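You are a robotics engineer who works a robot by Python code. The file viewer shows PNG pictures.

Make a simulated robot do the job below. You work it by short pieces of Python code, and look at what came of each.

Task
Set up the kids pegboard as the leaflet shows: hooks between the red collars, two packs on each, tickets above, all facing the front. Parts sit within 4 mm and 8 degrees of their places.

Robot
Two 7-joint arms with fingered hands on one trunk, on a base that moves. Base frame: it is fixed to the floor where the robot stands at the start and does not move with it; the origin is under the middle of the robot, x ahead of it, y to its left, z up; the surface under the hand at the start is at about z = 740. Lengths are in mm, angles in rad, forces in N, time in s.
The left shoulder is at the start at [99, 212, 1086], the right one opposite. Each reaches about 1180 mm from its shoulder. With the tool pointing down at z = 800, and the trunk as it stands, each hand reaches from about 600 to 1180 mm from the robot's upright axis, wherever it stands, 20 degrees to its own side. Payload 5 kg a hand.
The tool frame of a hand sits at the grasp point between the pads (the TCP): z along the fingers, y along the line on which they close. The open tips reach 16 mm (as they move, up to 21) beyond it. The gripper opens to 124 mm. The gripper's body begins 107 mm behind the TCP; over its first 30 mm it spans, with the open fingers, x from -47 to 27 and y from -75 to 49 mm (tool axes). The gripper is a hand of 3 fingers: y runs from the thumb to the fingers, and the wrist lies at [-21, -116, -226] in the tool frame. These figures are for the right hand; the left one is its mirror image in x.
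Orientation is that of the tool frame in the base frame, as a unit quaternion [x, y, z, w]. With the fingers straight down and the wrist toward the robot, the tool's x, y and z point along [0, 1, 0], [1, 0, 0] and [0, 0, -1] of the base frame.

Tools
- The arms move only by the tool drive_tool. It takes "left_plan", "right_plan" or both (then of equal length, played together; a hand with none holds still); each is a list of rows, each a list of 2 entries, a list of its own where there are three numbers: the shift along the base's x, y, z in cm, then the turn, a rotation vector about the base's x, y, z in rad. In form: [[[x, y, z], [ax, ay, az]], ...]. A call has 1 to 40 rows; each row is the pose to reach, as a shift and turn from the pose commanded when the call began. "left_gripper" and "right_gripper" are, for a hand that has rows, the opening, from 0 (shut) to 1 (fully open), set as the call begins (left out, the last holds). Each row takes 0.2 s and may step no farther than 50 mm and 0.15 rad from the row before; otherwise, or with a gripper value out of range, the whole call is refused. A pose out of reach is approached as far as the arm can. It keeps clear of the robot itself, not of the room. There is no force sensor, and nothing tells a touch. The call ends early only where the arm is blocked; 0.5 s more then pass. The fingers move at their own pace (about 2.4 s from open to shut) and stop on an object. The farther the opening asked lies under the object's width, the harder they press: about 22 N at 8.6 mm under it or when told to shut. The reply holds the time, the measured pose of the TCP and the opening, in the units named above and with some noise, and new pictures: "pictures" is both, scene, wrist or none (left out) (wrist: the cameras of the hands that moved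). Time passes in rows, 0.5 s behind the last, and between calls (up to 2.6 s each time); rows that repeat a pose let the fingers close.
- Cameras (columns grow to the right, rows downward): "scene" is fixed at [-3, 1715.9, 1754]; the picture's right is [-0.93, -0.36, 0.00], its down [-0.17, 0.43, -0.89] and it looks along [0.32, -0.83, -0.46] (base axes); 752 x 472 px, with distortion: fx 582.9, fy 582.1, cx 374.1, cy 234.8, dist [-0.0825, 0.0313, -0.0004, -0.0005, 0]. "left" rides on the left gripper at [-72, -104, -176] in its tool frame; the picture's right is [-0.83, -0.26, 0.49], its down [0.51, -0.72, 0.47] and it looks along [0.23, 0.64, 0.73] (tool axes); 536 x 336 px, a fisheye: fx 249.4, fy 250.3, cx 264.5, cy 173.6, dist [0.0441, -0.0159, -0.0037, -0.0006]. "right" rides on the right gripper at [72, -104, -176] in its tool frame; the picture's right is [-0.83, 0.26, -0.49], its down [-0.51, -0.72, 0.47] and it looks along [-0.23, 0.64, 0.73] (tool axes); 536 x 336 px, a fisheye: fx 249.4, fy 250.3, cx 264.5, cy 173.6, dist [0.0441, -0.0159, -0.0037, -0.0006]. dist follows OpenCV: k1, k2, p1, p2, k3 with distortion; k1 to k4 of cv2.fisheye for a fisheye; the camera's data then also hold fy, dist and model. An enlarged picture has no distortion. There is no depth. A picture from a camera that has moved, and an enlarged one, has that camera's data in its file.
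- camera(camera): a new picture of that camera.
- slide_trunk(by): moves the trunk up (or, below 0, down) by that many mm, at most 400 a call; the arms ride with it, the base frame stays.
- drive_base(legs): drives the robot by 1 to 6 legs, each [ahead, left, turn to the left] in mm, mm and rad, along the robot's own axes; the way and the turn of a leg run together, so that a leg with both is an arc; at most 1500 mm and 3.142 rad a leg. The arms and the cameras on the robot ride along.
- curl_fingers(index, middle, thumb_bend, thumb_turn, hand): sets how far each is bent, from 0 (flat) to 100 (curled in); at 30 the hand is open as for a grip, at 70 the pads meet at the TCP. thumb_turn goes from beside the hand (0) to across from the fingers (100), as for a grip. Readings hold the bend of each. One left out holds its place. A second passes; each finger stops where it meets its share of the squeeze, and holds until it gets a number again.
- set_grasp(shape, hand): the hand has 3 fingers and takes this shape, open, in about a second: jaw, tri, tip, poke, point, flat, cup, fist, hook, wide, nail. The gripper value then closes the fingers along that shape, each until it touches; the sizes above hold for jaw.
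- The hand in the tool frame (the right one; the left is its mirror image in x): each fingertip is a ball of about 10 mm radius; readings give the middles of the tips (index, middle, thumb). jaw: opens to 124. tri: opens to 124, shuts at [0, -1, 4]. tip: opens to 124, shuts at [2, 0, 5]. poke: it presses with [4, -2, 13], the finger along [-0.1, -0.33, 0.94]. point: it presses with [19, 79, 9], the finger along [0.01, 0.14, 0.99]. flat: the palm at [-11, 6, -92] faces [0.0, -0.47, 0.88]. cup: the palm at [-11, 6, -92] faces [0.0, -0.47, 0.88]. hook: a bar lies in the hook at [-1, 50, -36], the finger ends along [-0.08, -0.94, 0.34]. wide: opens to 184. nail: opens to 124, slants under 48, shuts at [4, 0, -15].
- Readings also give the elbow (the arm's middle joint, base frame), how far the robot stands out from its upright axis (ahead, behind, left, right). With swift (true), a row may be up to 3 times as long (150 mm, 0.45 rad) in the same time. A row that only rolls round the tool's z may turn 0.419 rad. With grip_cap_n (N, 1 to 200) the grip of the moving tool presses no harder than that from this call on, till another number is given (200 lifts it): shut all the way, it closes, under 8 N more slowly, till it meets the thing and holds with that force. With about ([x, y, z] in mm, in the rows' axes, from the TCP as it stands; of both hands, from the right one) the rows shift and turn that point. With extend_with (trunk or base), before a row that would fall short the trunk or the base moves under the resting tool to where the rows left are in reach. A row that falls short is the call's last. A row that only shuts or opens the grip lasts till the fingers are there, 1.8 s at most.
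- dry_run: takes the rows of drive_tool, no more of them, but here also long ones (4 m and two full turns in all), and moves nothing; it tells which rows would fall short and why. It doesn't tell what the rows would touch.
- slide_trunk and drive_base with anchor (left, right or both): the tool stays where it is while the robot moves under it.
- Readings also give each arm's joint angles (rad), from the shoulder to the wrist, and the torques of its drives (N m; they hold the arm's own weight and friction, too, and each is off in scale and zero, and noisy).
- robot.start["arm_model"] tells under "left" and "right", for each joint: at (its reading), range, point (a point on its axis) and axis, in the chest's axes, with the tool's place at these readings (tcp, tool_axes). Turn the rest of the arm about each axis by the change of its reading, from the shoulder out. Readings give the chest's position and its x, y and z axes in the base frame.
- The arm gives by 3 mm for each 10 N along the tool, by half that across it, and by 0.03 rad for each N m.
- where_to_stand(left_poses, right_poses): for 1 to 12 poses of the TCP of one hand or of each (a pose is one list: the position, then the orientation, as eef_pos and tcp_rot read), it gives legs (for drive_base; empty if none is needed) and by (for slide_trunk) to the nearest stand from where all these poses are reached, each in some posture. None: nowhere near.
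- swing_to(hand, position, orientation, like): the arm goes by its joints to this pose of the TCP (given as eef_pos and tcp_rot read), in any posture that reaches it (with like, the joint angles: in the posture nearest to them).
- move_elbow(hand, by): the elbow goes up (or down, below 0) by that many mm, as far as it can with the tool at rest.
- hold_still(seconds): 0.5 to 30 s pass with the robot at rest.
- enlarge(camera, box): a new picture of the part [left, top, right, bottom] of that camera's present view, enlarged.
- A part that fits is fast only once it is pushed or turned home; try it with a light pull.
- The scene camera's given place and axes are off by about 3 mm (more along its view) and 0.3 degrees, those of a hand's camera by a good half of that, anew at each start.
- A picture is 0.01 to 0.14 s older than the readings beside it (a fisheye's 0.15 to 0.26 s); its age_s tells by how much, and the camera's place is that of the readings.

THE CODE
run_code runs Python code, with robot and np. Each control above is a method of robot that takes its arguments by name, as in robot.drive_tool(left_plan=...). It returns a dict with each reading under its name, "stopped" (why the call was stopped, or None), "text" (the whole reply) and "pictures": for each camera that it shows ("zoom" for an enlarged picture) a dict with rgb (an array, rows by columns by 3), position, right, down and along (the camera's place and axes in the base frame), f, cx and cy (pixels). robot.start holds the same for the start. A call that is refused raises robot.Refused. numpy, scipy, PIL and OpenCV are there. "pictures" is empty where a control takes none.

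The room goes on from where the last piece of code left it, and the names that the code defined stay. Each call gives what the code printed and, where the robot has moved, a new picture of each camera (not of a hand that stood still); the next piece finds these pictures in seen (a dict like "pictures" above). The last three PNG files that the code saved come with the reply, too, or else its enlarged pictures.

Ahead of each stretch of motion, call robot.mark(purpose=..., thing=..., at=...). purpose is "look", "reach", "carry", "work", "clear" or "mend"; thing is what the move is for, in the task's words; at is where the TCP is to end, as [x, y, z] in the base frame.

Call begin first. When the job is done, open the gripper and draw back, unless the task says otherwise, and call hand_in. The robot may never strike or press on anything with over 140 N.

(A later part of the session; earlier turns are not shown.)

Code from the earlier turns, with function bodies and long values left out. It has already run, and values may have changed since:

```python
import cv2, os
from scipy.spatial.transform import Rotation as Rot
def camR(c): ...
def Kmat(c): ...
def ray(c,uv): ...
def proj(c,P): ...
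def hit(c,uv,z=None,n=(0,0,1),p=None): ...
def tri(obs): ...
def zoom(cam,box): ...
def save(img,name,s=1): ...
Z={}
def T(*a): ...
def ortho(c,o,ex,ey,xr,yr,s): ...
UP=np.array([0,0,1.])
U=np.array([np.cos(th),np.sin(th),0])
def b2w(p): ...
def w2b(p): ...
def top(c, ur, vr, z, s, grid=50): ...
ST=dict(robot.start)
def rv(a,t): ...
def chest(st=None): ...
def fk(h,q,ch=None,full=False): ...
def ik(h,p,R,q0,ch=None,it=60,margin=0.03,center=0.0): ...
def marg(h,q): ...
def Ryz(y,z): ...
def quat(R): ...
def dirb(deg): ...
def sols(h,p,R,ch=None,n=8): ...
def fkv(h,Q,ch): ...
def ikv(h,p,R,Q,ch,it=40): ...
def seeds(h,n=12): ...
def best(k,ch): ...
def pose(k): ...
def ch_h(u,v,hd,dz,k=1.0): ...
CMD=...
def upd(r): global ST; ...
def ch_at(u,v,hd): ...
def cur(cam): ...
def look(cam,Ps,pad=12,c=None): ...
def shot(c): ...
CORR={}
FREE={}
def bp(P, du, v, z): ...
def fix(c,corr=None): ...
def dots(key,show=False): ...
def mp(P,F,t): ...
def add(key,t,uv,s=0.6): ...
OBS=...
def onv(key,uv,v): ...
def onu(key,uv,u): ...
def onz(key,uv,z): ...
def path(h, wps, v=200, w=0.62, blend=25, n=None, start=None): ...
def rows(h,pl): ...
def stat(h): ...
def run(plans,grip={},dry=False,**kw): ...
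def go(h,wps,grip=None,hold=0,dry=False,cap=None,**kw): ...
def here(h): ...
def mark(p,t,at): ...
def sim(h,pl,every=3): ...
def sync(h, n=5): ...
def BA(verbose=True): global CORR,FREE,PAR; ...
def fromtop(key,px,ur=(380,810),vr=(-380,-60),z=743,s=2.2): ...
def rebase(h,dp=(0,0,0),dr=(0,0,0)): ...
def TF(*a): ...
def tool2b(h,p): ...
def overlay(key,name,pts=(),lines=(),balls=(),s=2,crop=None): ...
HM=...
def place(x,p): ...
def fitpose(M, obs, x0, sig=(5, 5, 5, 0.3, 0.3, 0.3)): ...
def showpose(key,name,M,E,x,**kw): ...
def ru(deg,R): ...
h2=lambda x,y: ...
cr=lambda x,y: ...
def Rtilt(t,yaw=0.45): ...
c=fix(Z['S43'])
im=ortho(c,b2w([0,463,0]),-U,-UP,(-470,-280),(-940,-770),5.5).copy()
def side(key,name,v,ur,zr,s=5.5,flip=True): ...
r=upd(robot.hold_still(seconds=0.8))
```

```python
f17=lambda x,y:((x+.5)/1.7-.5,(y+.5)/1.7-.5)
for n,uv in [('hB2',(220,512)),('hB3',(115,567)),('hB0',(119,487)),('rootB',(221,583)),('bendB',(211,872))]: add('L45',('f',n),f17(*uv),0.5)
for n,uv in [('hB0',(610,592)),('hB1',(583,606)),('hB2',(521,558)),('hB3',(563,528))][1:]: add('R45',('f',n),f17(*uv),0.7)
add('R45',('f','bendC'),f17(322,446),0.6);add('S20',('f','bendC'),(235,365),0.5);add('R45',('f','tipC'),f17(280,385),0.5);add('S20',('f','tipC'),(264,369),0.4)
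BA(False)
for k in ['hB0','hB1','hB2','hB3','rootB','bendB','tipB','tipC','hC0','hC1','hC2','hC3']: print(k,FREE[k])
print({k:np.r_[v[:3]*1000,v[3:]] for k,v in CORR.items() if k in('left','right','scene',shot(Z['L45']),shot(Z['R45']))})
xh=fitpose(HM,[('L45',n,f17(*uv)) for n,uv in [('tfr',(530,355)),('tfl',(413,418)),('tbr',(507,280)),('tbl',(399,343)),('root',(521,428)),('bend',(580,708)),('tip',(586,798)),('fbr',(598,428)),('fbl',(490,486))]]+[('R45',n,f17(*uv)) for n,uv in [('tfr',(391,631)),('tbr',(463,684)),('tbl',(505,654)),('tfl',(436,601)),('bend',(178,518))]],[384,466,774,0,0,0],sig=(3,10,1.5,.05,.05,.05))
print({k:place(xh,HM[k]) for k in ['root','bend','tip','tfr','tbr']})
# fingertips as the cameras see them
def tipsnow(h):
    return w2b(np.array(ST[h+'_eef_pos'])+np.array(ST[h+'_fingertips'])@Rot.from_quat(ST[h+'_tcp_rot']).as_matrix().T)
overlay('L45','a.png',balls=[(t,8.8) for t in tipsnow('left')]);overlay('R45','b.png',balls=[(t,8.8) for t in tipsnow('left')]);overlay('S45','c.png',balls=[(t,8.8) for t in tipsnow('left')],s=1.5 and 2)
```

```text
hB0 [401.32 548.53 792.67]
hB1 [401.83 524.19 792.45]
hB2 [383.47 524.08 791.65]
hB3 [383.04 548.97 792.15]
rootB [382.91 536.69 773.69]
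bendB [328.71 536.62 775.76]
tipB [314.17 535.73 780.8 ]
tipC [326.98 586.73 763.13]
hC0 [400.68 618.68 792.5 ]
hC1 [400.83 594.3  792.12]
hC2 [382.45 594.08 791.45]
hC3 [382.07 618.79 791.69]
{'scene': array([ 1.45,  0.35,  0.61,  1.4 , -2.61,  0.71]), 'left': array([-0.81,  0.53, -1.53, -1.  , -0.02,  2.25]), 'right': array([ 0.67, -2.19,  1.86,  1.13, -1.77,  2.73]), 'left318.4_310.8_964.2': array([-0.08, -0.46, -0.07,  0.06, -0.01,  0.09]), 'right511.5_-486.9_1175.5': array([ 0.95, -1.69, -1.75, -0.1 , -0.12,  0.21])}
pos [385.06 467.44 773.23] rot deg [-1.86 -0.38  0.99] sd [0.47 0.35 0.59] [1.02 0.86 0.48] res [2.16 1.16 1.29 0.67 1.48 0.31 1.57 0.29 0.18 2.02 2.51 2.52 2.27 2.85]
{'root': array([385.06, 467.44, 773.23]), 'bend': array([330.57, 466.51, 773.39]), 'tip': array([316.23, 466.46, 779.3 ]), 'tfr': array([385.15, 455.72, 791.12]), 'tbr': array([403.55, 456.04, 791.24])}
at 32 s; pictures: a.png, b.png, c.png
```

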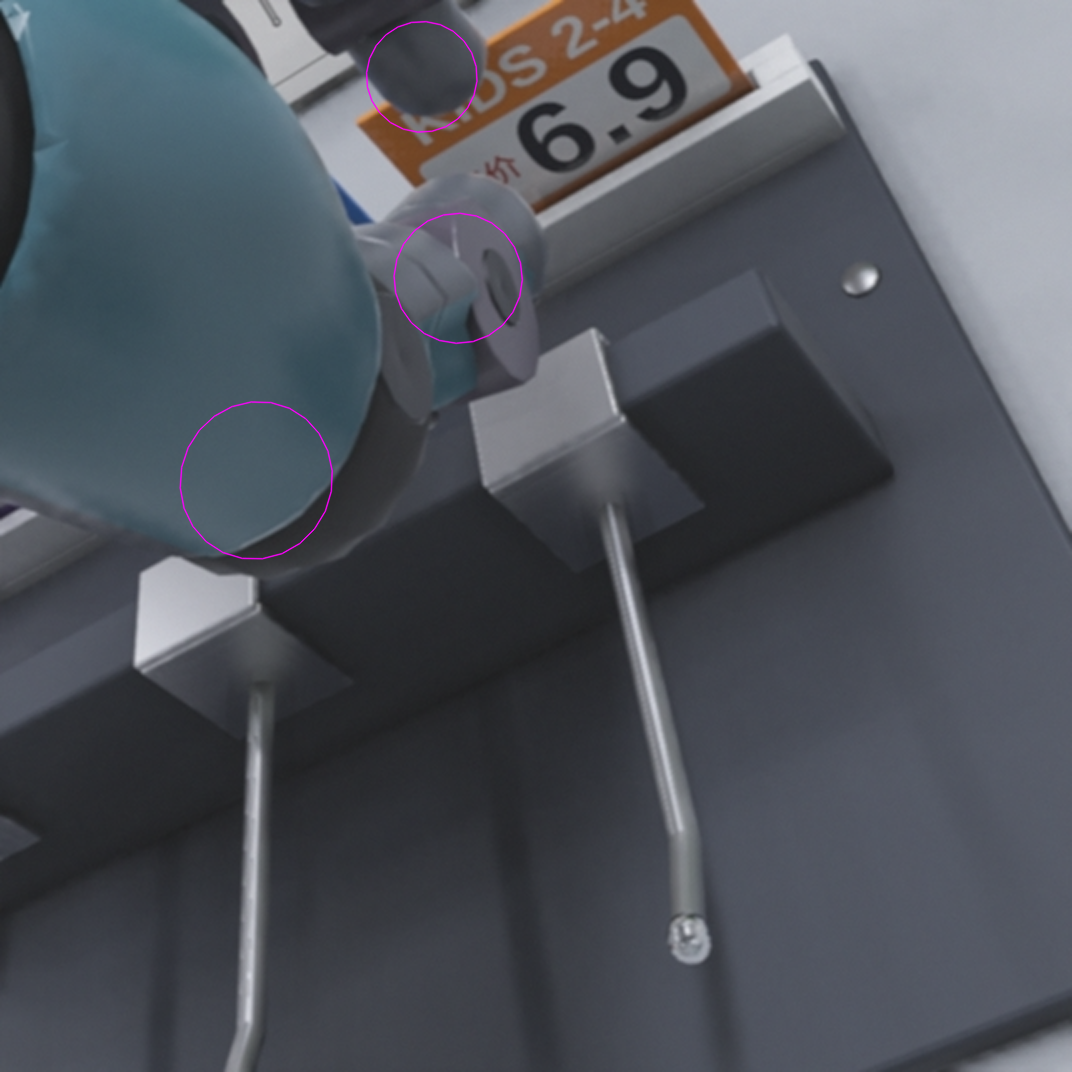

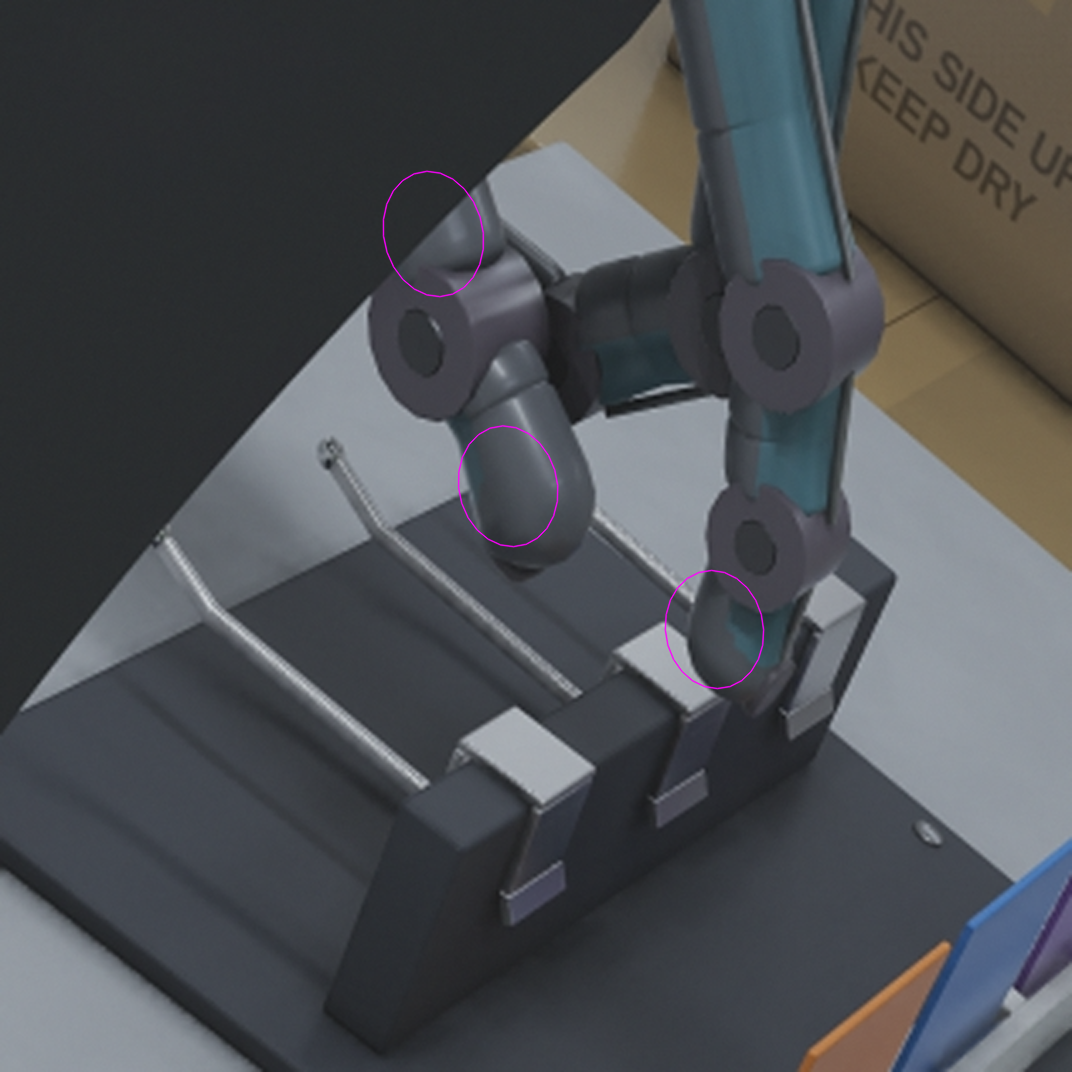

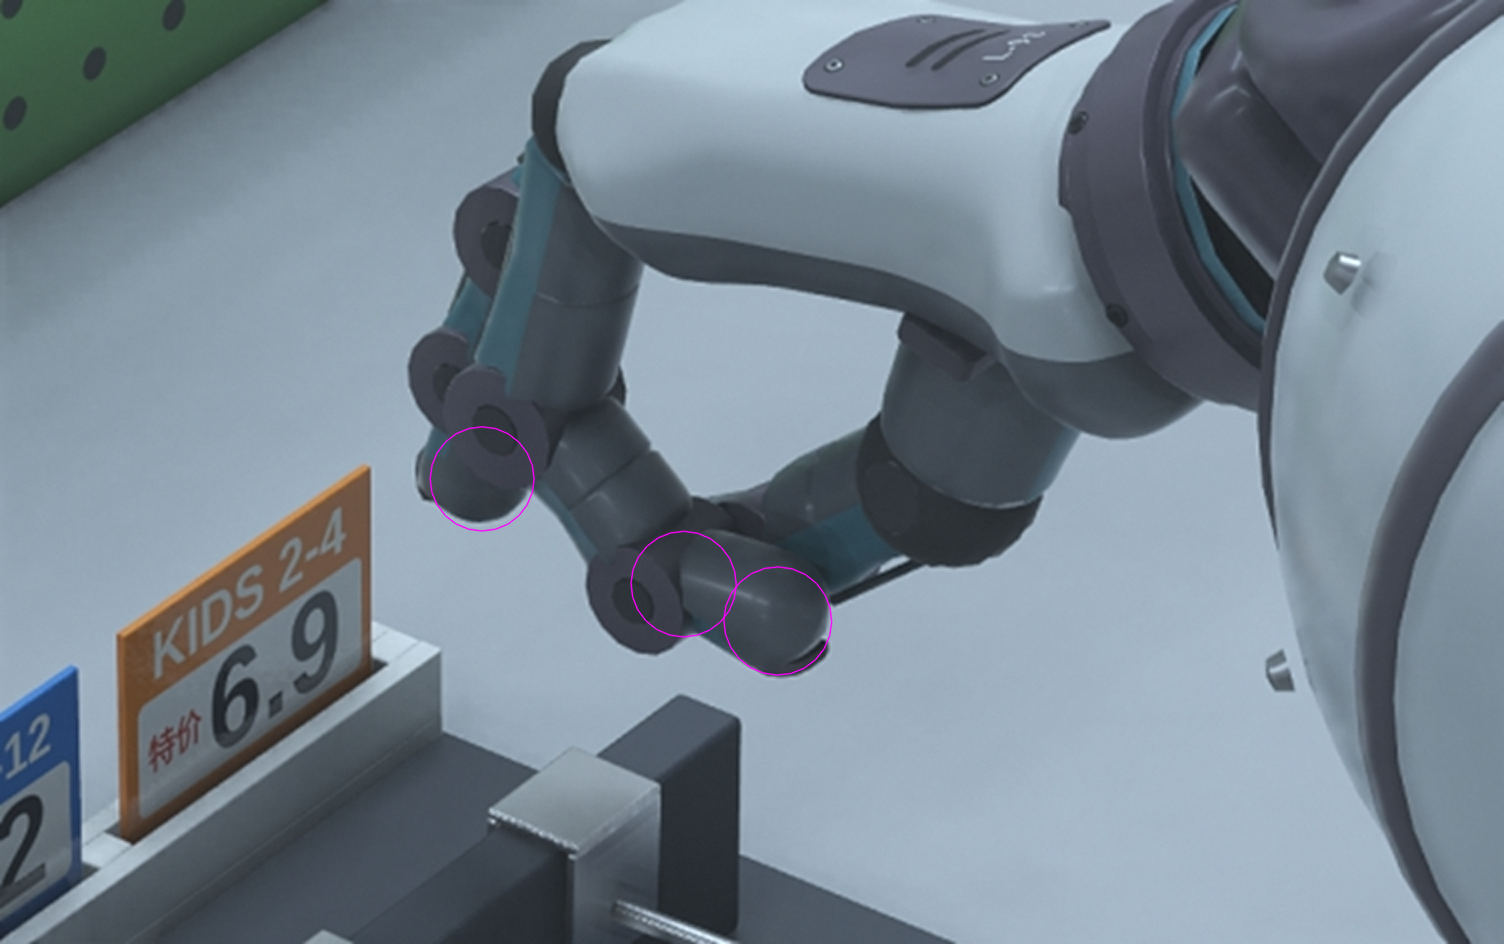

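```python
OBS=[o for o in OBS if o[1] not in (('f','bendC'),('f','tipC'))];FREE.pop('tipC');FREE.pop('bendC')
add('R45',('f','bendB'),f17(322,446),0.6);add('R45',('f','tipB'),f17(280,385),0.4)
BA(False)
print({k:np.r_[v[:3]*1000,v[3:]] for k,v in CORR.items() if k in('left','right','scene',shot(Z['L45']),shot(Z['R45']))})
for k in ['hB0','hB1','hB2','hB3','rootB','bendB','tipB']: print(k,FREE[k])
xh=fitpose(HM,[('L45',n,f17(*uv)) for n,uv in [('tfr',(530,355)),('tfl',(413,418)),('tbr',(507,280)),('tbl',(399,343)),('root',(521,428)),('bend',(580,708)),('tip',(586,798)),('fbr',(598,428)),('fbl',(490,486))]]+[('R45',n,f17(*uv)) for n,uv in [('tfr',(391,631)),('tbr',(463,684)),('tbl',(505,654)),('tfl',(436,601)),('bend',(178,518))]],[384,466,774,0,0,0],sig=(3,10,1.5,.05,.05,.05))
print(tipsnow('left'))
print('index',TF('L45',h2(430,62),'R45',h2(738,640),'S45',h2(480,470)))
print('thumb',TF('L45',h2(476,242),'R45',h2(540,503)))
overlay('R45','b.png',balls=[(t,8.8) for t in tipsnow('left')],crop=(150,100,480,420),s=3)
```

```text
{'scene': array([ 1.32,  0.08,  0.4 ,  0.89, -2.35,  0.88]), 'left': array([-0.8 ,  0.39, -1.51, -0.99,  0.11,  2.3 ]), 'right': array([ 0.38, -1.62,  2.65,  1.13, -1.71,  2.46]), 'left318.4_310.8_964.2': array([ 0.08, -0.37, -0.19, -0.01,  0.05,  0.04]), 'right511.5_-486.9_1175.5': array([ 0.13, -0.14,  0.29,  0.01,  0.02, -0.01])}
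hB0 [401.17 548.62 792.63]
hB1 [401.48 524.22 792.35]
hB2 [383.25 524.13 791.53]
hB3 [382.77 549.   792.07]
rootB [382.72 536.78 773.68]
bendB [328.45 536.74 775.89]
tipB [314.11 535.98 780.99]
pos [383.17 466.69 774.51] rot deg [-0.79 -0.06  1.1 ] sd [0.25 0.26 0.29] [0.78 0.62 0.43] res [1.46 1.02 0.55 0.71 1.19 0.4  0.84 0.55 0.41 0.65 0.92 0.56 0.21 0.69]
[[421.16 455.43 839.05]
 [343.77 477.28 851.5 ]
 [378.22 456.12 834.86]]
index (array([422.89, 453.82, 839.53]), array([0.4, 0.5, 0.2]))
thumb (array([382.09, 452.57, 836.1 ]), array([0.7, 0.7]))
at 32 s; pictures: b.png
```

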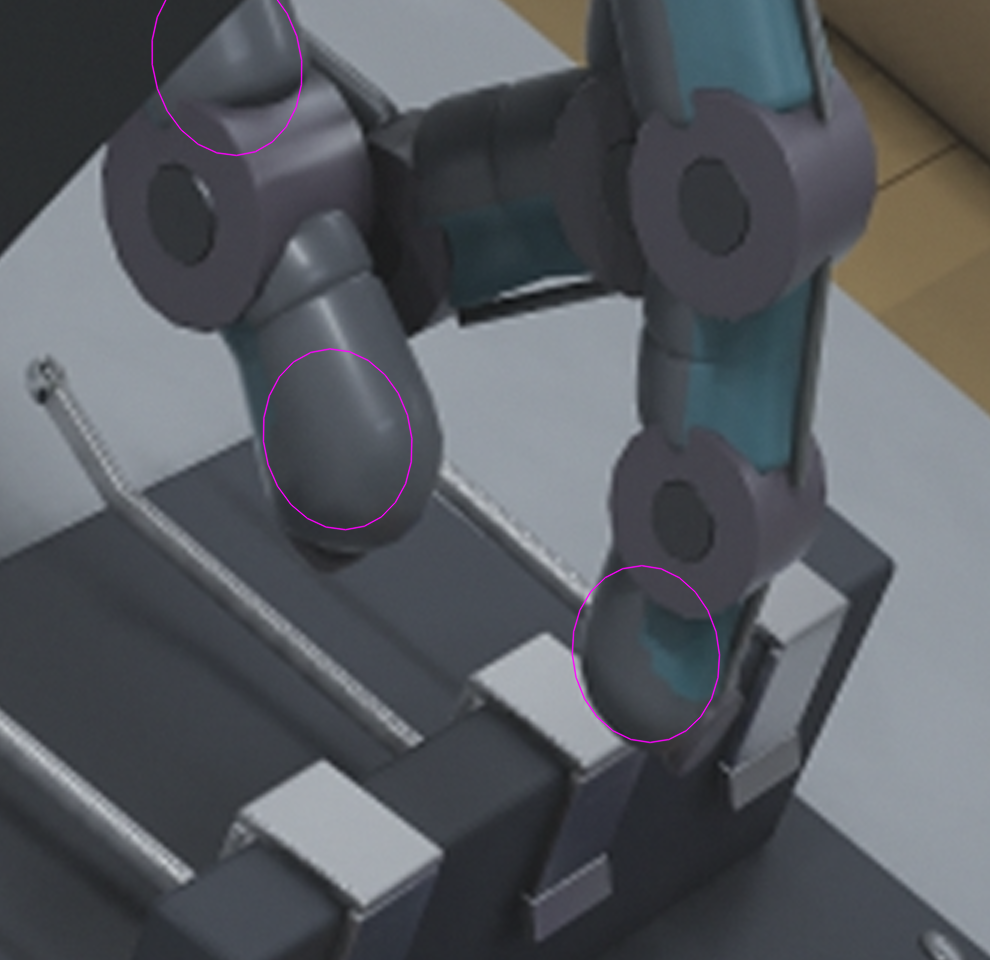

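```python
RS=Rtilt(15,0.0)
G=np.array([363.2,476.0,780.6])
mark('reach','hook',G)
r=go('left',[(G+[-1.5,0,20],RS),(G+[-1.5,0,3],RS),(G,RS)],v=50,blend=3)
print(ST['left_fingertips'],ST['left_bend'],ST['left_opening']);print(tipsnow('left'))
Z['R46']=look('right',[[420,463,770],[360,463,790],[400,463,830]],2)
Z['L46']=look('left',[[410,445,792],[410,485,792],[305,465,780],[420,460,800]],8)
Z['S46']=look('scene',[[420,463,770],[340,463,770],[400,463,830]],3)
```

```text
left t 34.1 cmd [363.2 476.  780.6] err [-0.27  0.2  -0.1 ] rot [-2.03 -4.92  0.83] open 27.8 q [ 0.27  1.2  -0.56  2.29 -0.06 -0.83  1.24] elb [-125.  784. 1091.]
[[-8.7, 50.7, 5.0], [14.0, -21.6, -46.3], [-7.7, 8.6, -4.4]] [43.0, 90.0, 79.0, 100.0] 27.8
[[413.17 467.56 789.06]
 [329.88 490.26 819.44]
 [370.08 468.52 787.03]]
at 34 s; pictures: scene, left, 182_zoom.png, 184_zoom.png, 186_zoom.png
```

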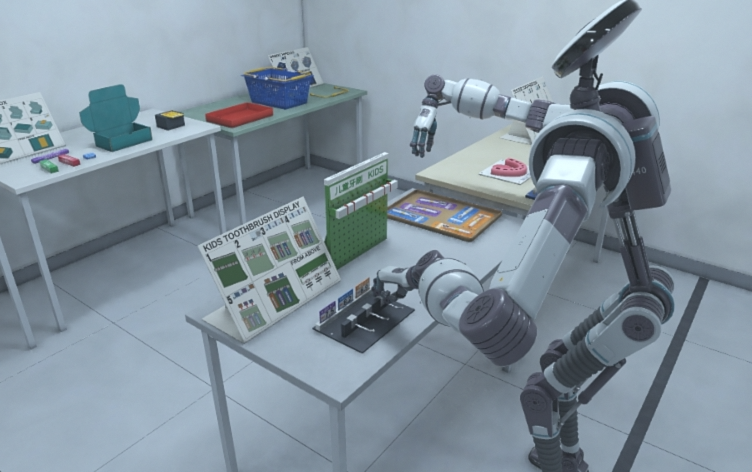

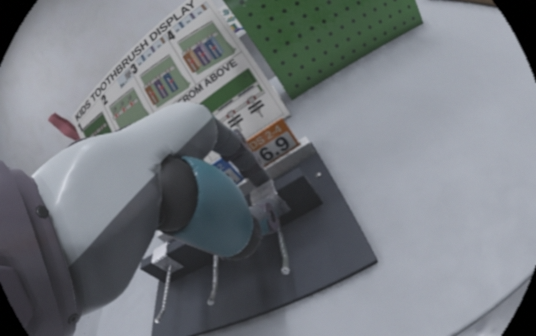

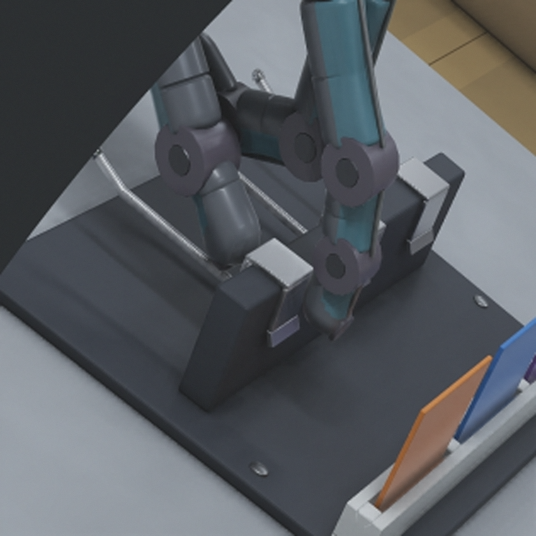

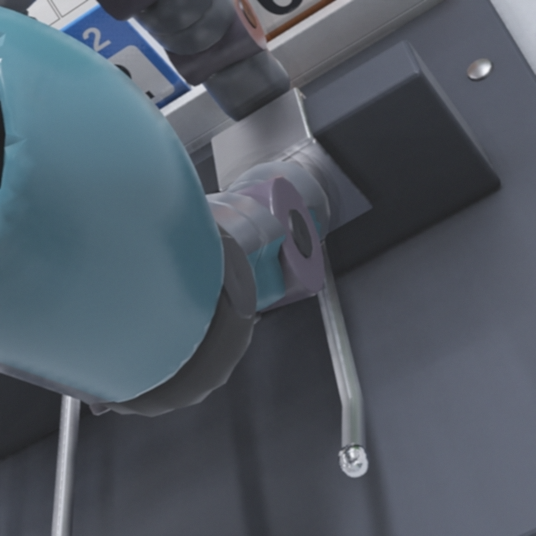

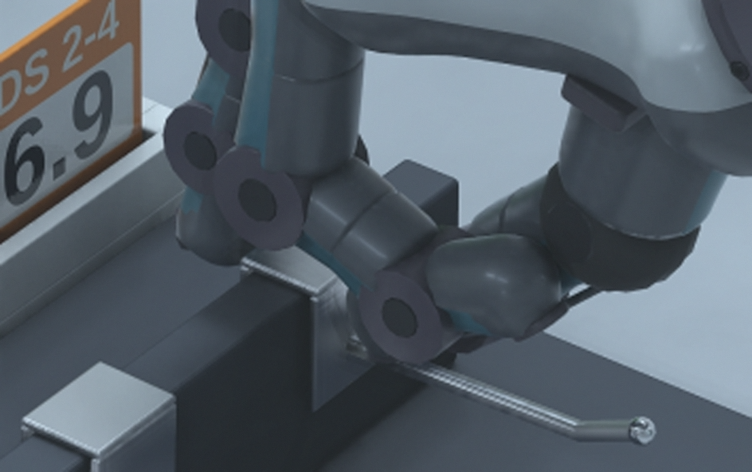

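```python
r=upd(robot.curl_fingers(hand='left',index=50,thumb_bend=81));print(ST['time'],ST['left_fingertips'],ST['left_bend'],ST['left_opening'],r['stopped']);stat('left')
print(tipsnow('left'))
Z['R47']=look('right',[[420,463,770],[360,463,790],[400,463,830]],2)
Z['L47']=look('left',[[410,445,792],[410,485,792],[305,465,780],[420,460,800]],8)
Z['S47']=look('scene',[[420,463,770],[340,463,770],[400,463,830]],3)
```

```text
35.2 [[-7.7, 46.2, 5.4], [14.5, -20.2, -50.6], [-7.2, 12.9, -7.1]] [46.0, 92.0, 78.0, 100.0] 19.8 None
left t 35.2 cmd [363.2 476.  780.6] err [-0.28 -0.11  0.1 ] rot [-2.03 -4.92  0.83] open 19.8 q [ 0.27  1.2  -0.56  2.29 -0.06 -0.83  1.24] elb [-125.  784. 1091.]
[[408.92 468.24 787.68]
 [330.09 490.45 824.16]
 [373.5  468.72 790.96]]
at 35 s; pictures: scene, left, 190_zoom.png, 192_zoom.png, 194_zoom.png
```

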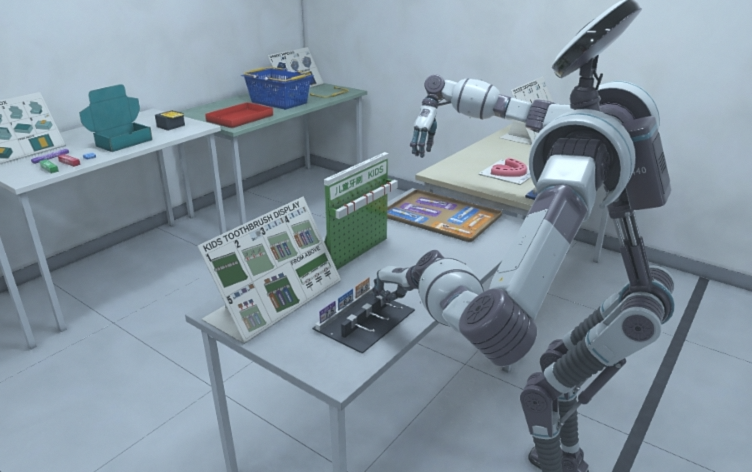

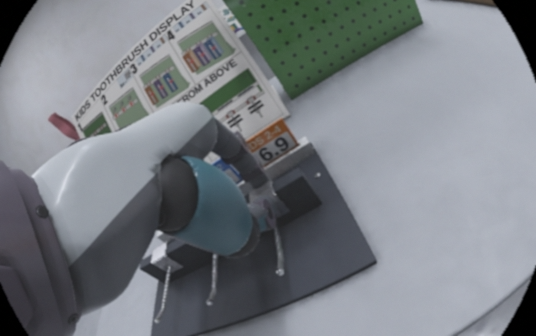

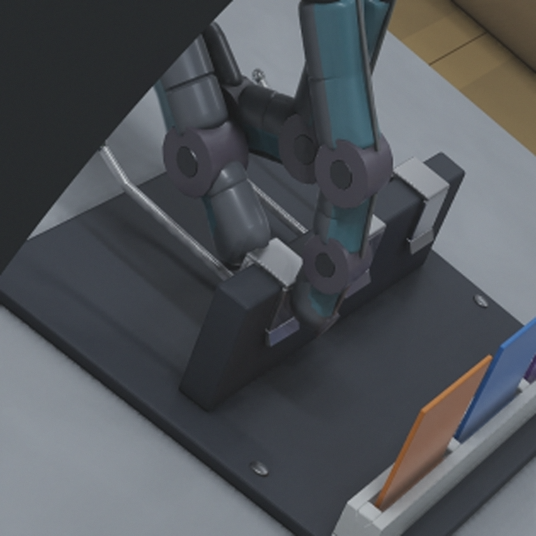

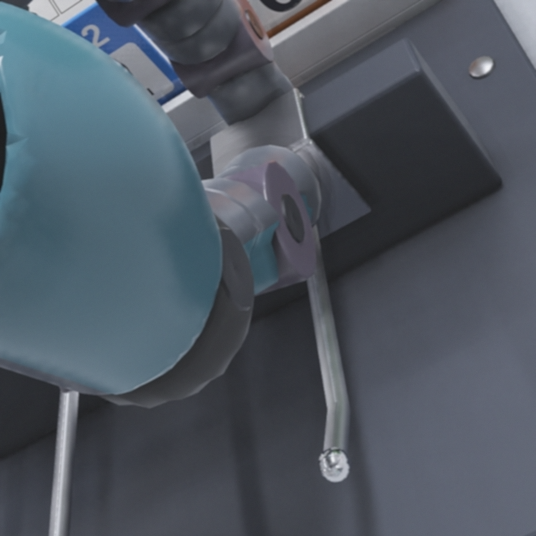

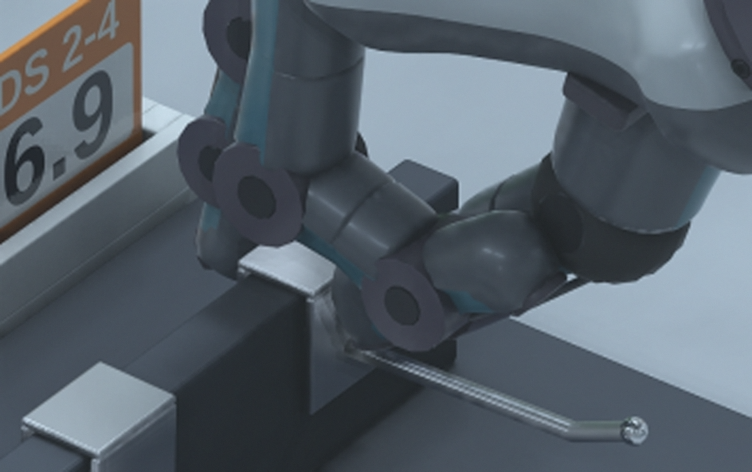

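```python
print('thumb',TF('L47',(270,197),'R47',(245,232)), 'before',TF('L46',(277,213),'R46',(233,235)))
save(Z['R47']['rgb'][170:370,170:370],'a.png',5);save(Z['S47']['rgb'][200:440,170:460],'b.png',3.5)
overlay('L47','c.png',balls=[(t,r_) for t,r_ in zip(tipsnow('left'),(8.5,8.5,10))],crop=(150,20,420,290),s=4)
```

```text
thumb (array([374.9 , 468.6 , 790.71]), array([1.5, 1.5])) before (array([371.8 , 468.07, 787.74]), array([0.8, 0.8]))
at 35 s; pictures: a.png, b.png, c.png
```

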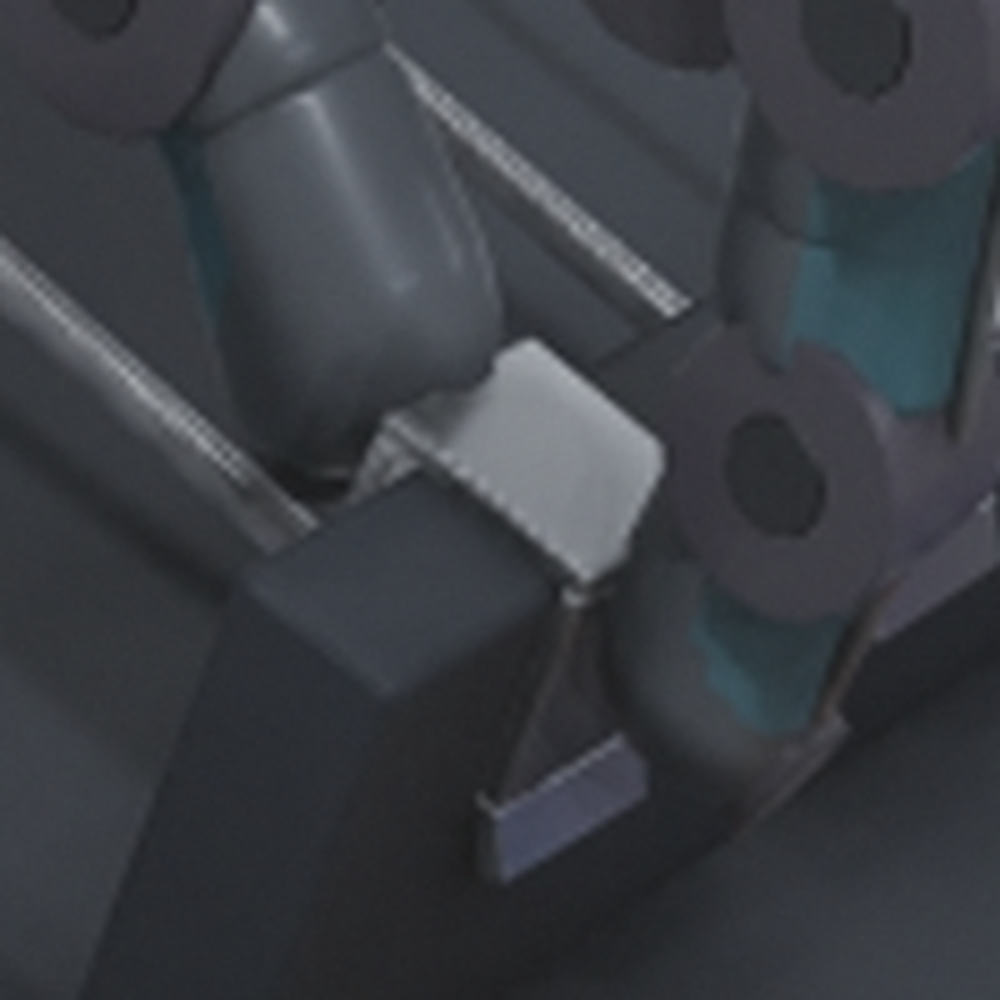

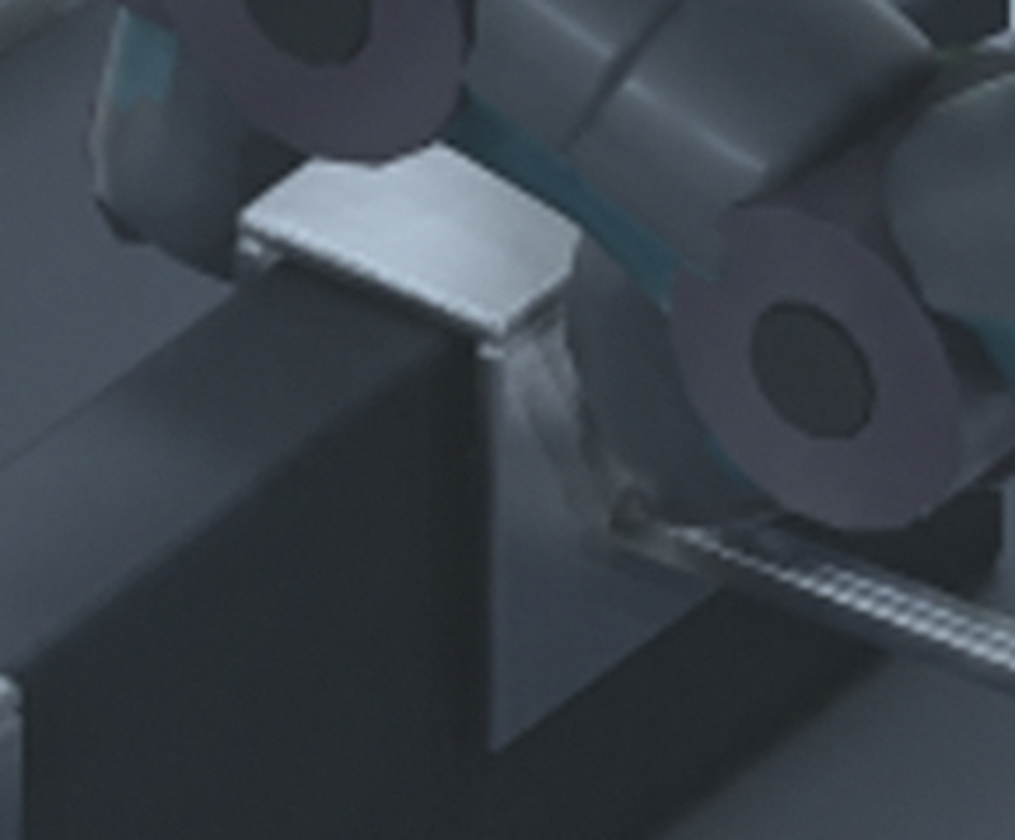

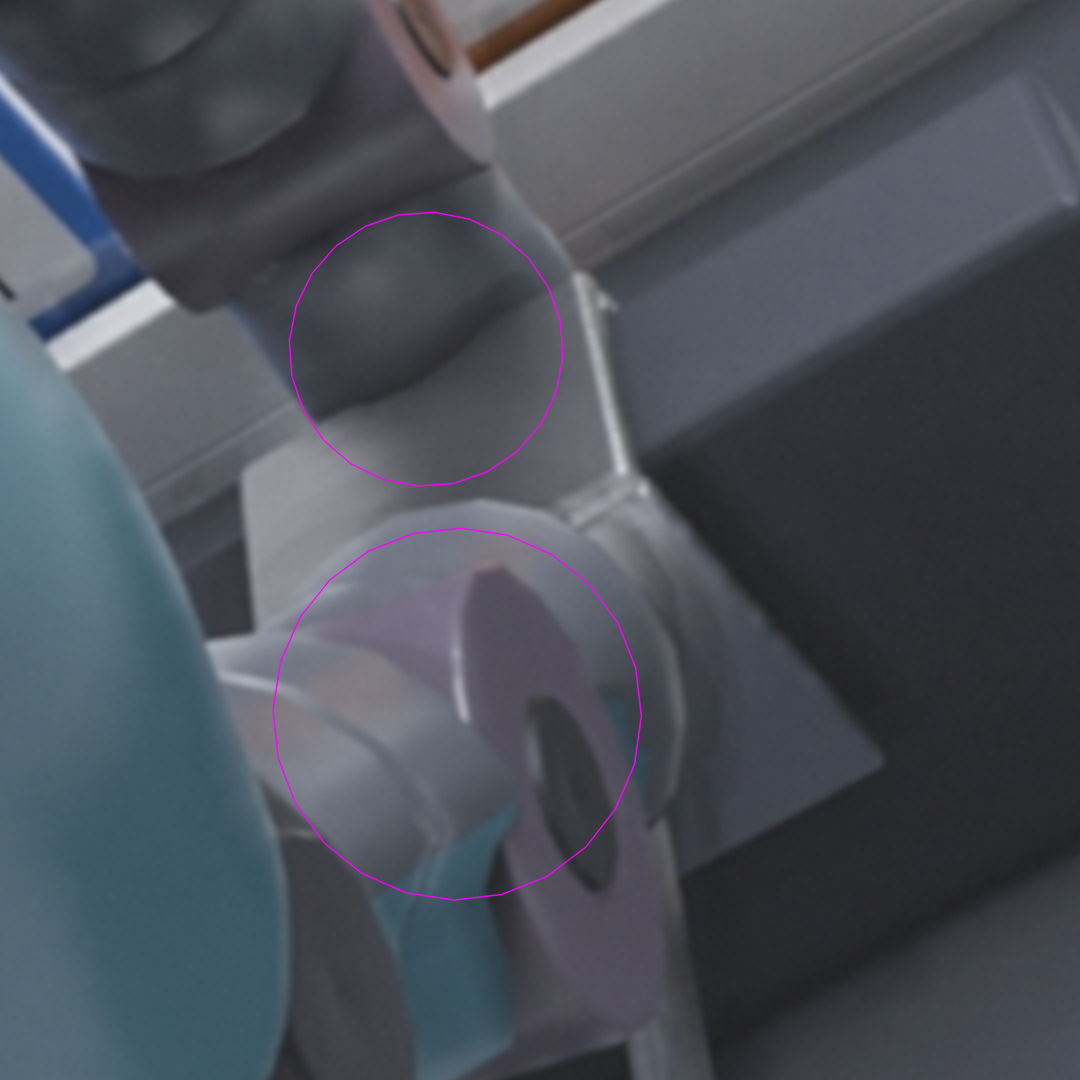

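```python
mark('mend','hook',G+[0,-1,-3])
r=upd(robot.curl_fingers(hand='left',index=43));print(ST['time'],ST['left_fingertips'],ST['left_bend'],ST['left_opening'])
print(tipsnow('left'))
def about(h,pt,R):
    # TCP place that keeps board point pt (riding with the tool) fixed when the tool turns to R
    p0,R0=CMD[h];return w2b(b2w(pt)-R@R0.T@(b2w(pt)-p0))
RS=Rtilt(18.5,0.0)
p=about('left',[374.5,468.6,790.7],RS);print(p)
r=go('left',[(p+[-2.2,-0.3,0],RS),(p+[-2.2,-1.2,-3.4],RS),(p+[-0.3,-1.2,-3.4],RS)],v=14,w=0.3,blend=0.5)
print(ST['left_fingertips'],ST['left_bend'],ST['left_opening']);print(tipsnow('left'))
Z['R48']=look('right',[[420,463,770],[360,463,790],[400,463,830]],2)
save(Z['R48']['rgb'][170:370,170:370],'a.png',5)
```

```text
36.5 [[-7.8, 50.4, 5.9], [13.7, -19.3, -55.8], [-9.9, 13.7, -7.9]] [43.0, 94.0, 81.0, 100.0] 23.9
[[412.66 468.95 789.31]
 [329.14 490.47 830.41]
 [373.62 466.83 792.95]]
[363.84 476.   779.93]
left t 38.0 cmd [363.54 474.8  776.53] err [1.13 0.45 0.27] rot [ 7.18 -1.69  3.89] open 28.0 q [ 0.21  1.17 -0.54  2.27 -0.18 -0.81  1.29] elb [-133.  776. 1080.]
[[-7.7, 50.7, 5.7], [14.2, -12.9, -66.1], [-6.7, 9.1, -8.6]] [43.0, 98.0, 81.0, 98.0] 28.0
[[414.57 467.67 787.51]
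 [331.31 488.9  835.43]
 [370.58 468.5  787.8 ]]
at 38 s; pictures: scene, left, a.png
```

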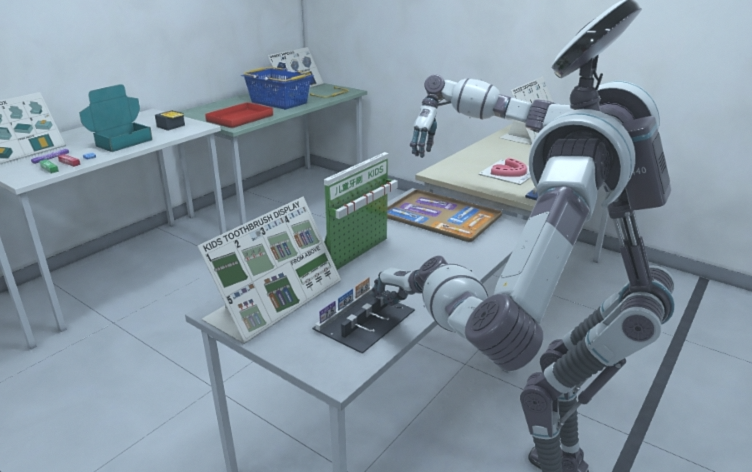

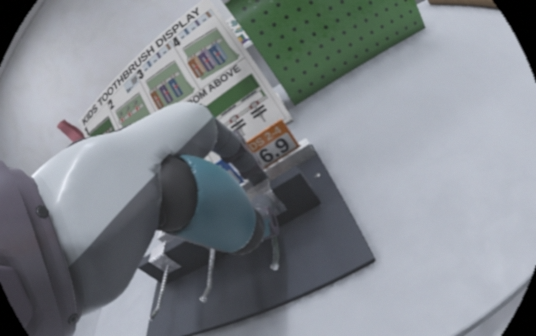

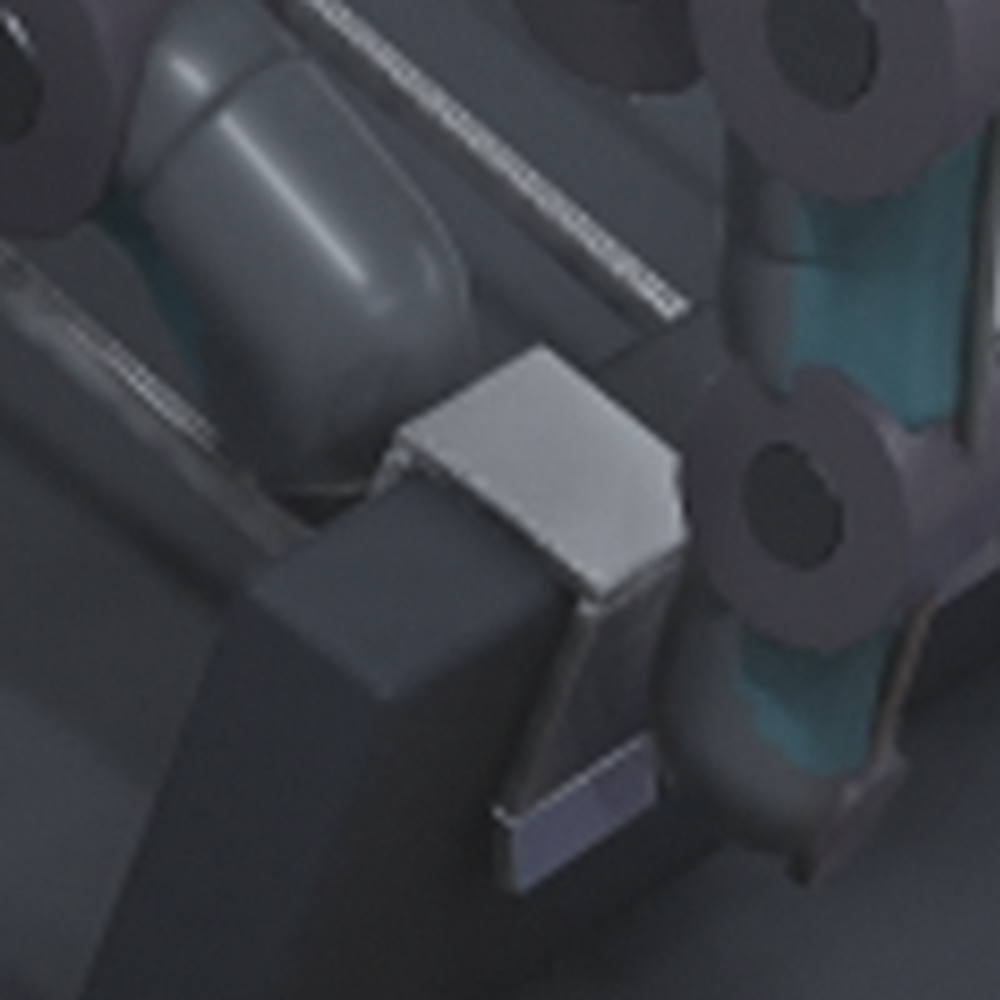

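```python
r=upd(robot.curl_fingers(hand='left',index=50,middle=87));print(ST['time'],ST['left_fingertips'],ST['left_bend'],ST['left_opening']);stat('left')
print(tipsnow('left'))
Z['R49']=look('right',[[420,463,770],[360,463,790],[400,463,830]],2)
Z['L49']=look('left',[[410,445,792],[410,485,792],[305,465,780],[420,460,800]],8)
Z['S49']=look('scene',[[420,463,770],[340,463,770],[400,463,830]],3)
save(Z['R49']['rgb'][170:370,170:370],'a.png',5);save(Z['L49']['rgb'],'b.png',1.7);save(Z['S49']['rgb'],'c.png',1.4)
```

```text
39.0 [[-8.2, 47.3, 5.2], [13.1, -10.7, -56.0], [-8.6, 14.9, -7.0]] [46.0, 93.0, 81.0, 100.0] 19.3
left t 39.0 cmd [363.54 474.8  776.53] err [-0.3  -0.7   1.07] rot [ 4.87 -2.02  0.68] open 19.3 q [ 0.21  1.18 -0.54  2.28 -0.18 -0.81  1.29] elb [-133.  776. 1080.]
[[409.73 465.89 787.73]
 [335.21 486.94 827.32]
 [375.13 465.46 788.95]]
at 39 s; pictures: scene, left, a.png, b.png, c.png
```

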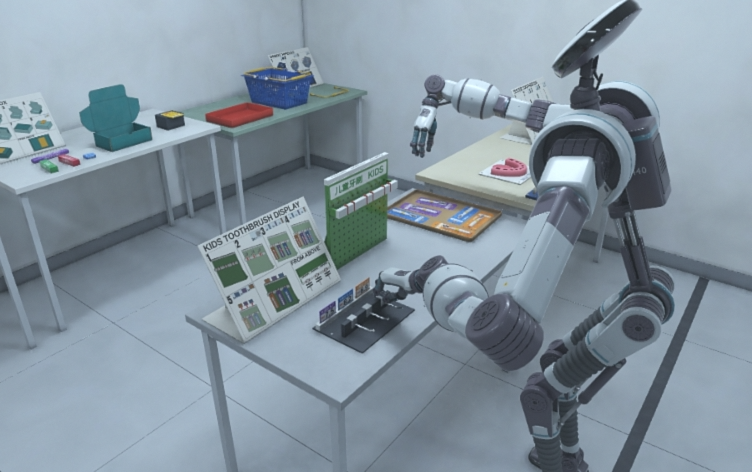

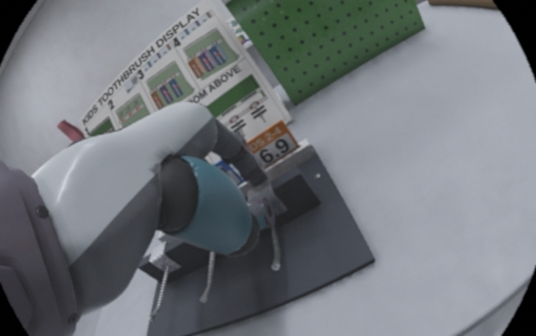

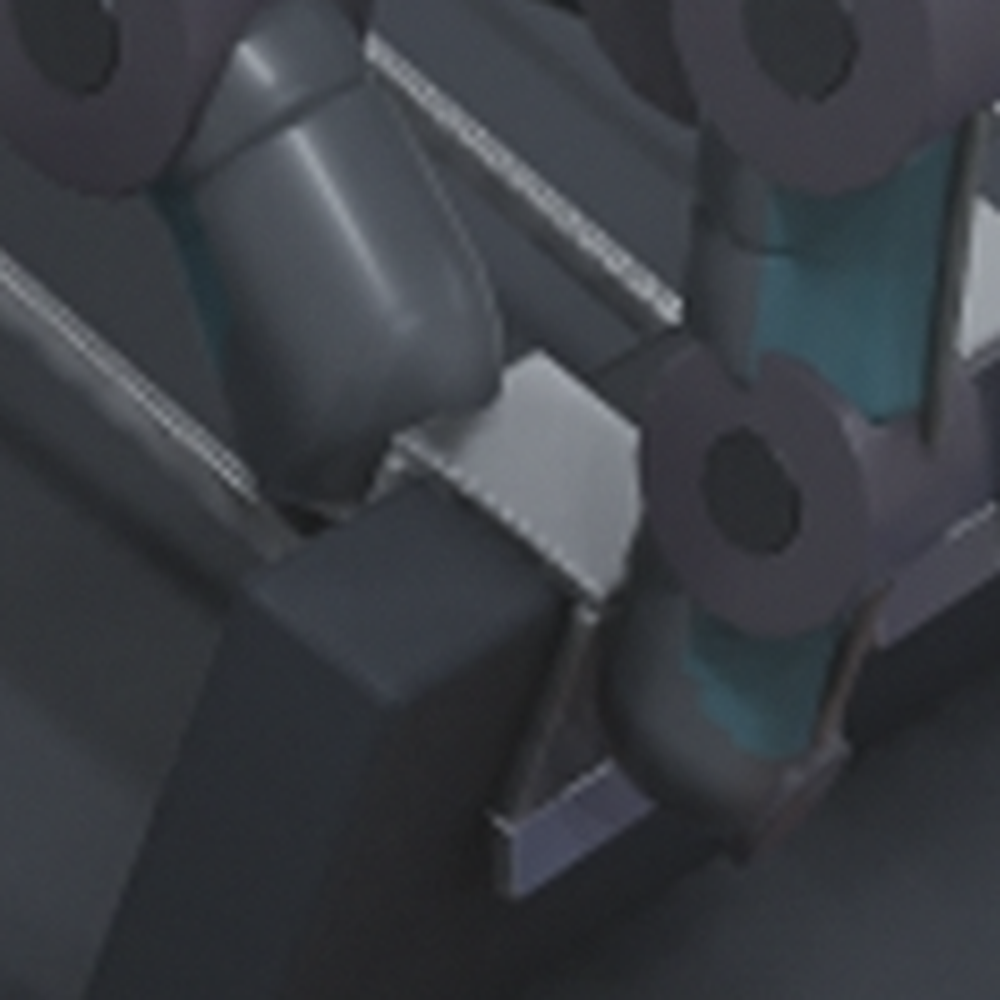

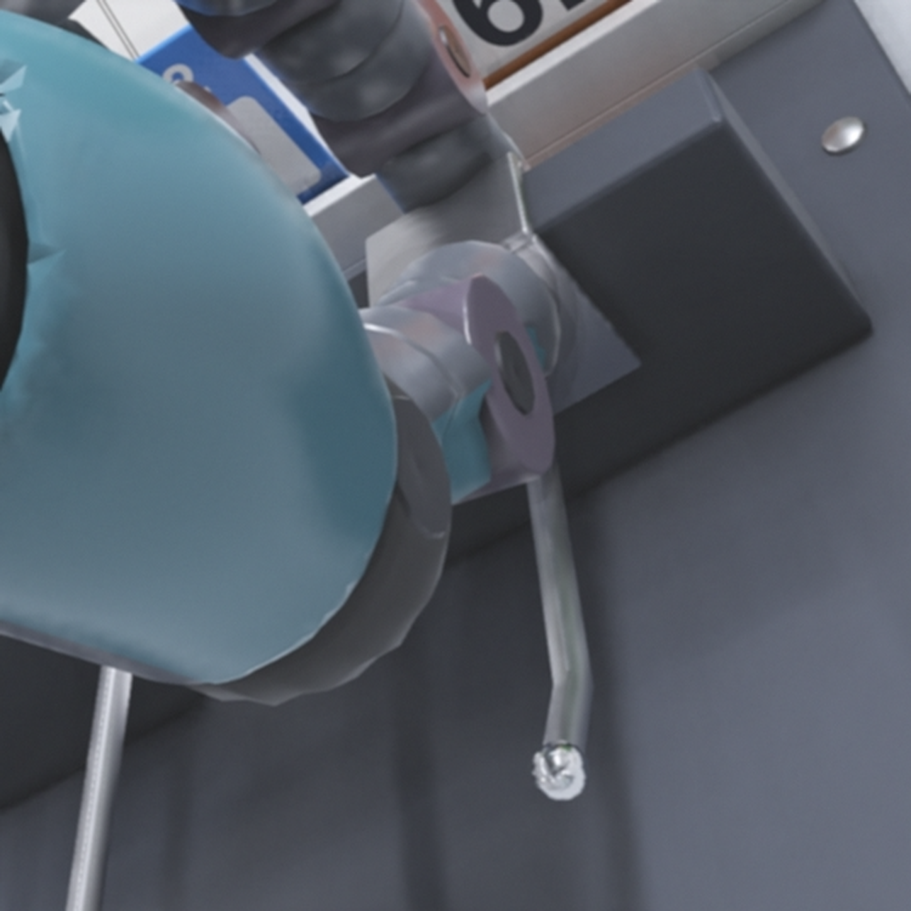

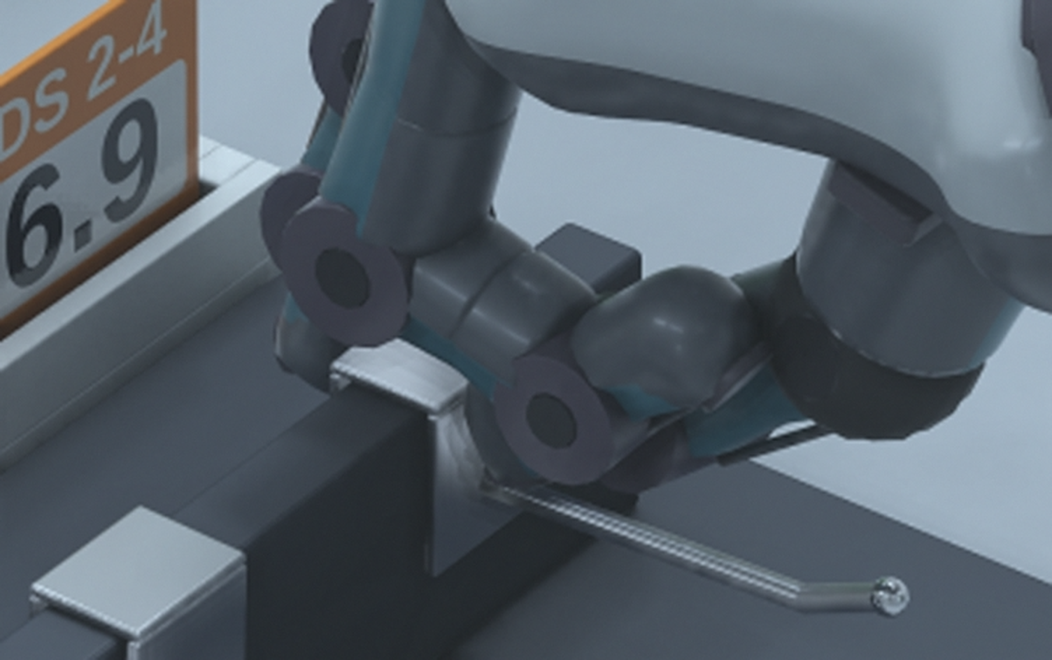

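```python
G1=here('left').copy();print(G1)
mark('carry','hook',[593,346,972])
r=go('left',[(G1+[0,0,14],None)],v=25)
print(ST['left_fingertips'],ST['left_bend'],ST['left_opening']);print(tipsnow('left'))
Z['R50']=look('right',[[420,463,770],[360,463,790],[400,463,830]],2)
Z['L50']=look('left',[[410,445,806],[410,485,806],[305,465,794],[420,460,814]],8)
Z['S50']=look('scene',[[420,463,770],[340,463,770],[400,463,830]],3)
save(Z['R50']['rgb'][130:370,150:390],'a.png',4);save(Z['L50']['rgb'],'b.png',1.7);save(Z['S50']['rgb'],'c.png',1.4)
```

```text
[363.54 474.8  776.53]
left t 40.3 cmd [363.54 474.8  790.53] err [-0.05  0.94 -0.03] rot [4.02 0.68 3.38] open 19.7 q [ 0.22  1.2  -0.53  2.3  -0.15 -0.82  1.29] elb [-131.  785. 1090.]
[[-8.4, 46.5, 6.4], [13.1, -10.7, -56.0], [-7.5, 12.2, -7.0]] [46.0, 93.0, 81.0, 100.0] 19.7
[[409.65 467.46 799.12]
 [335.56 488.55 840.28]
 [372.87 468.23 800.97]]
at 40 s; pictures: scene, left, a.png, b.png, c.png
```

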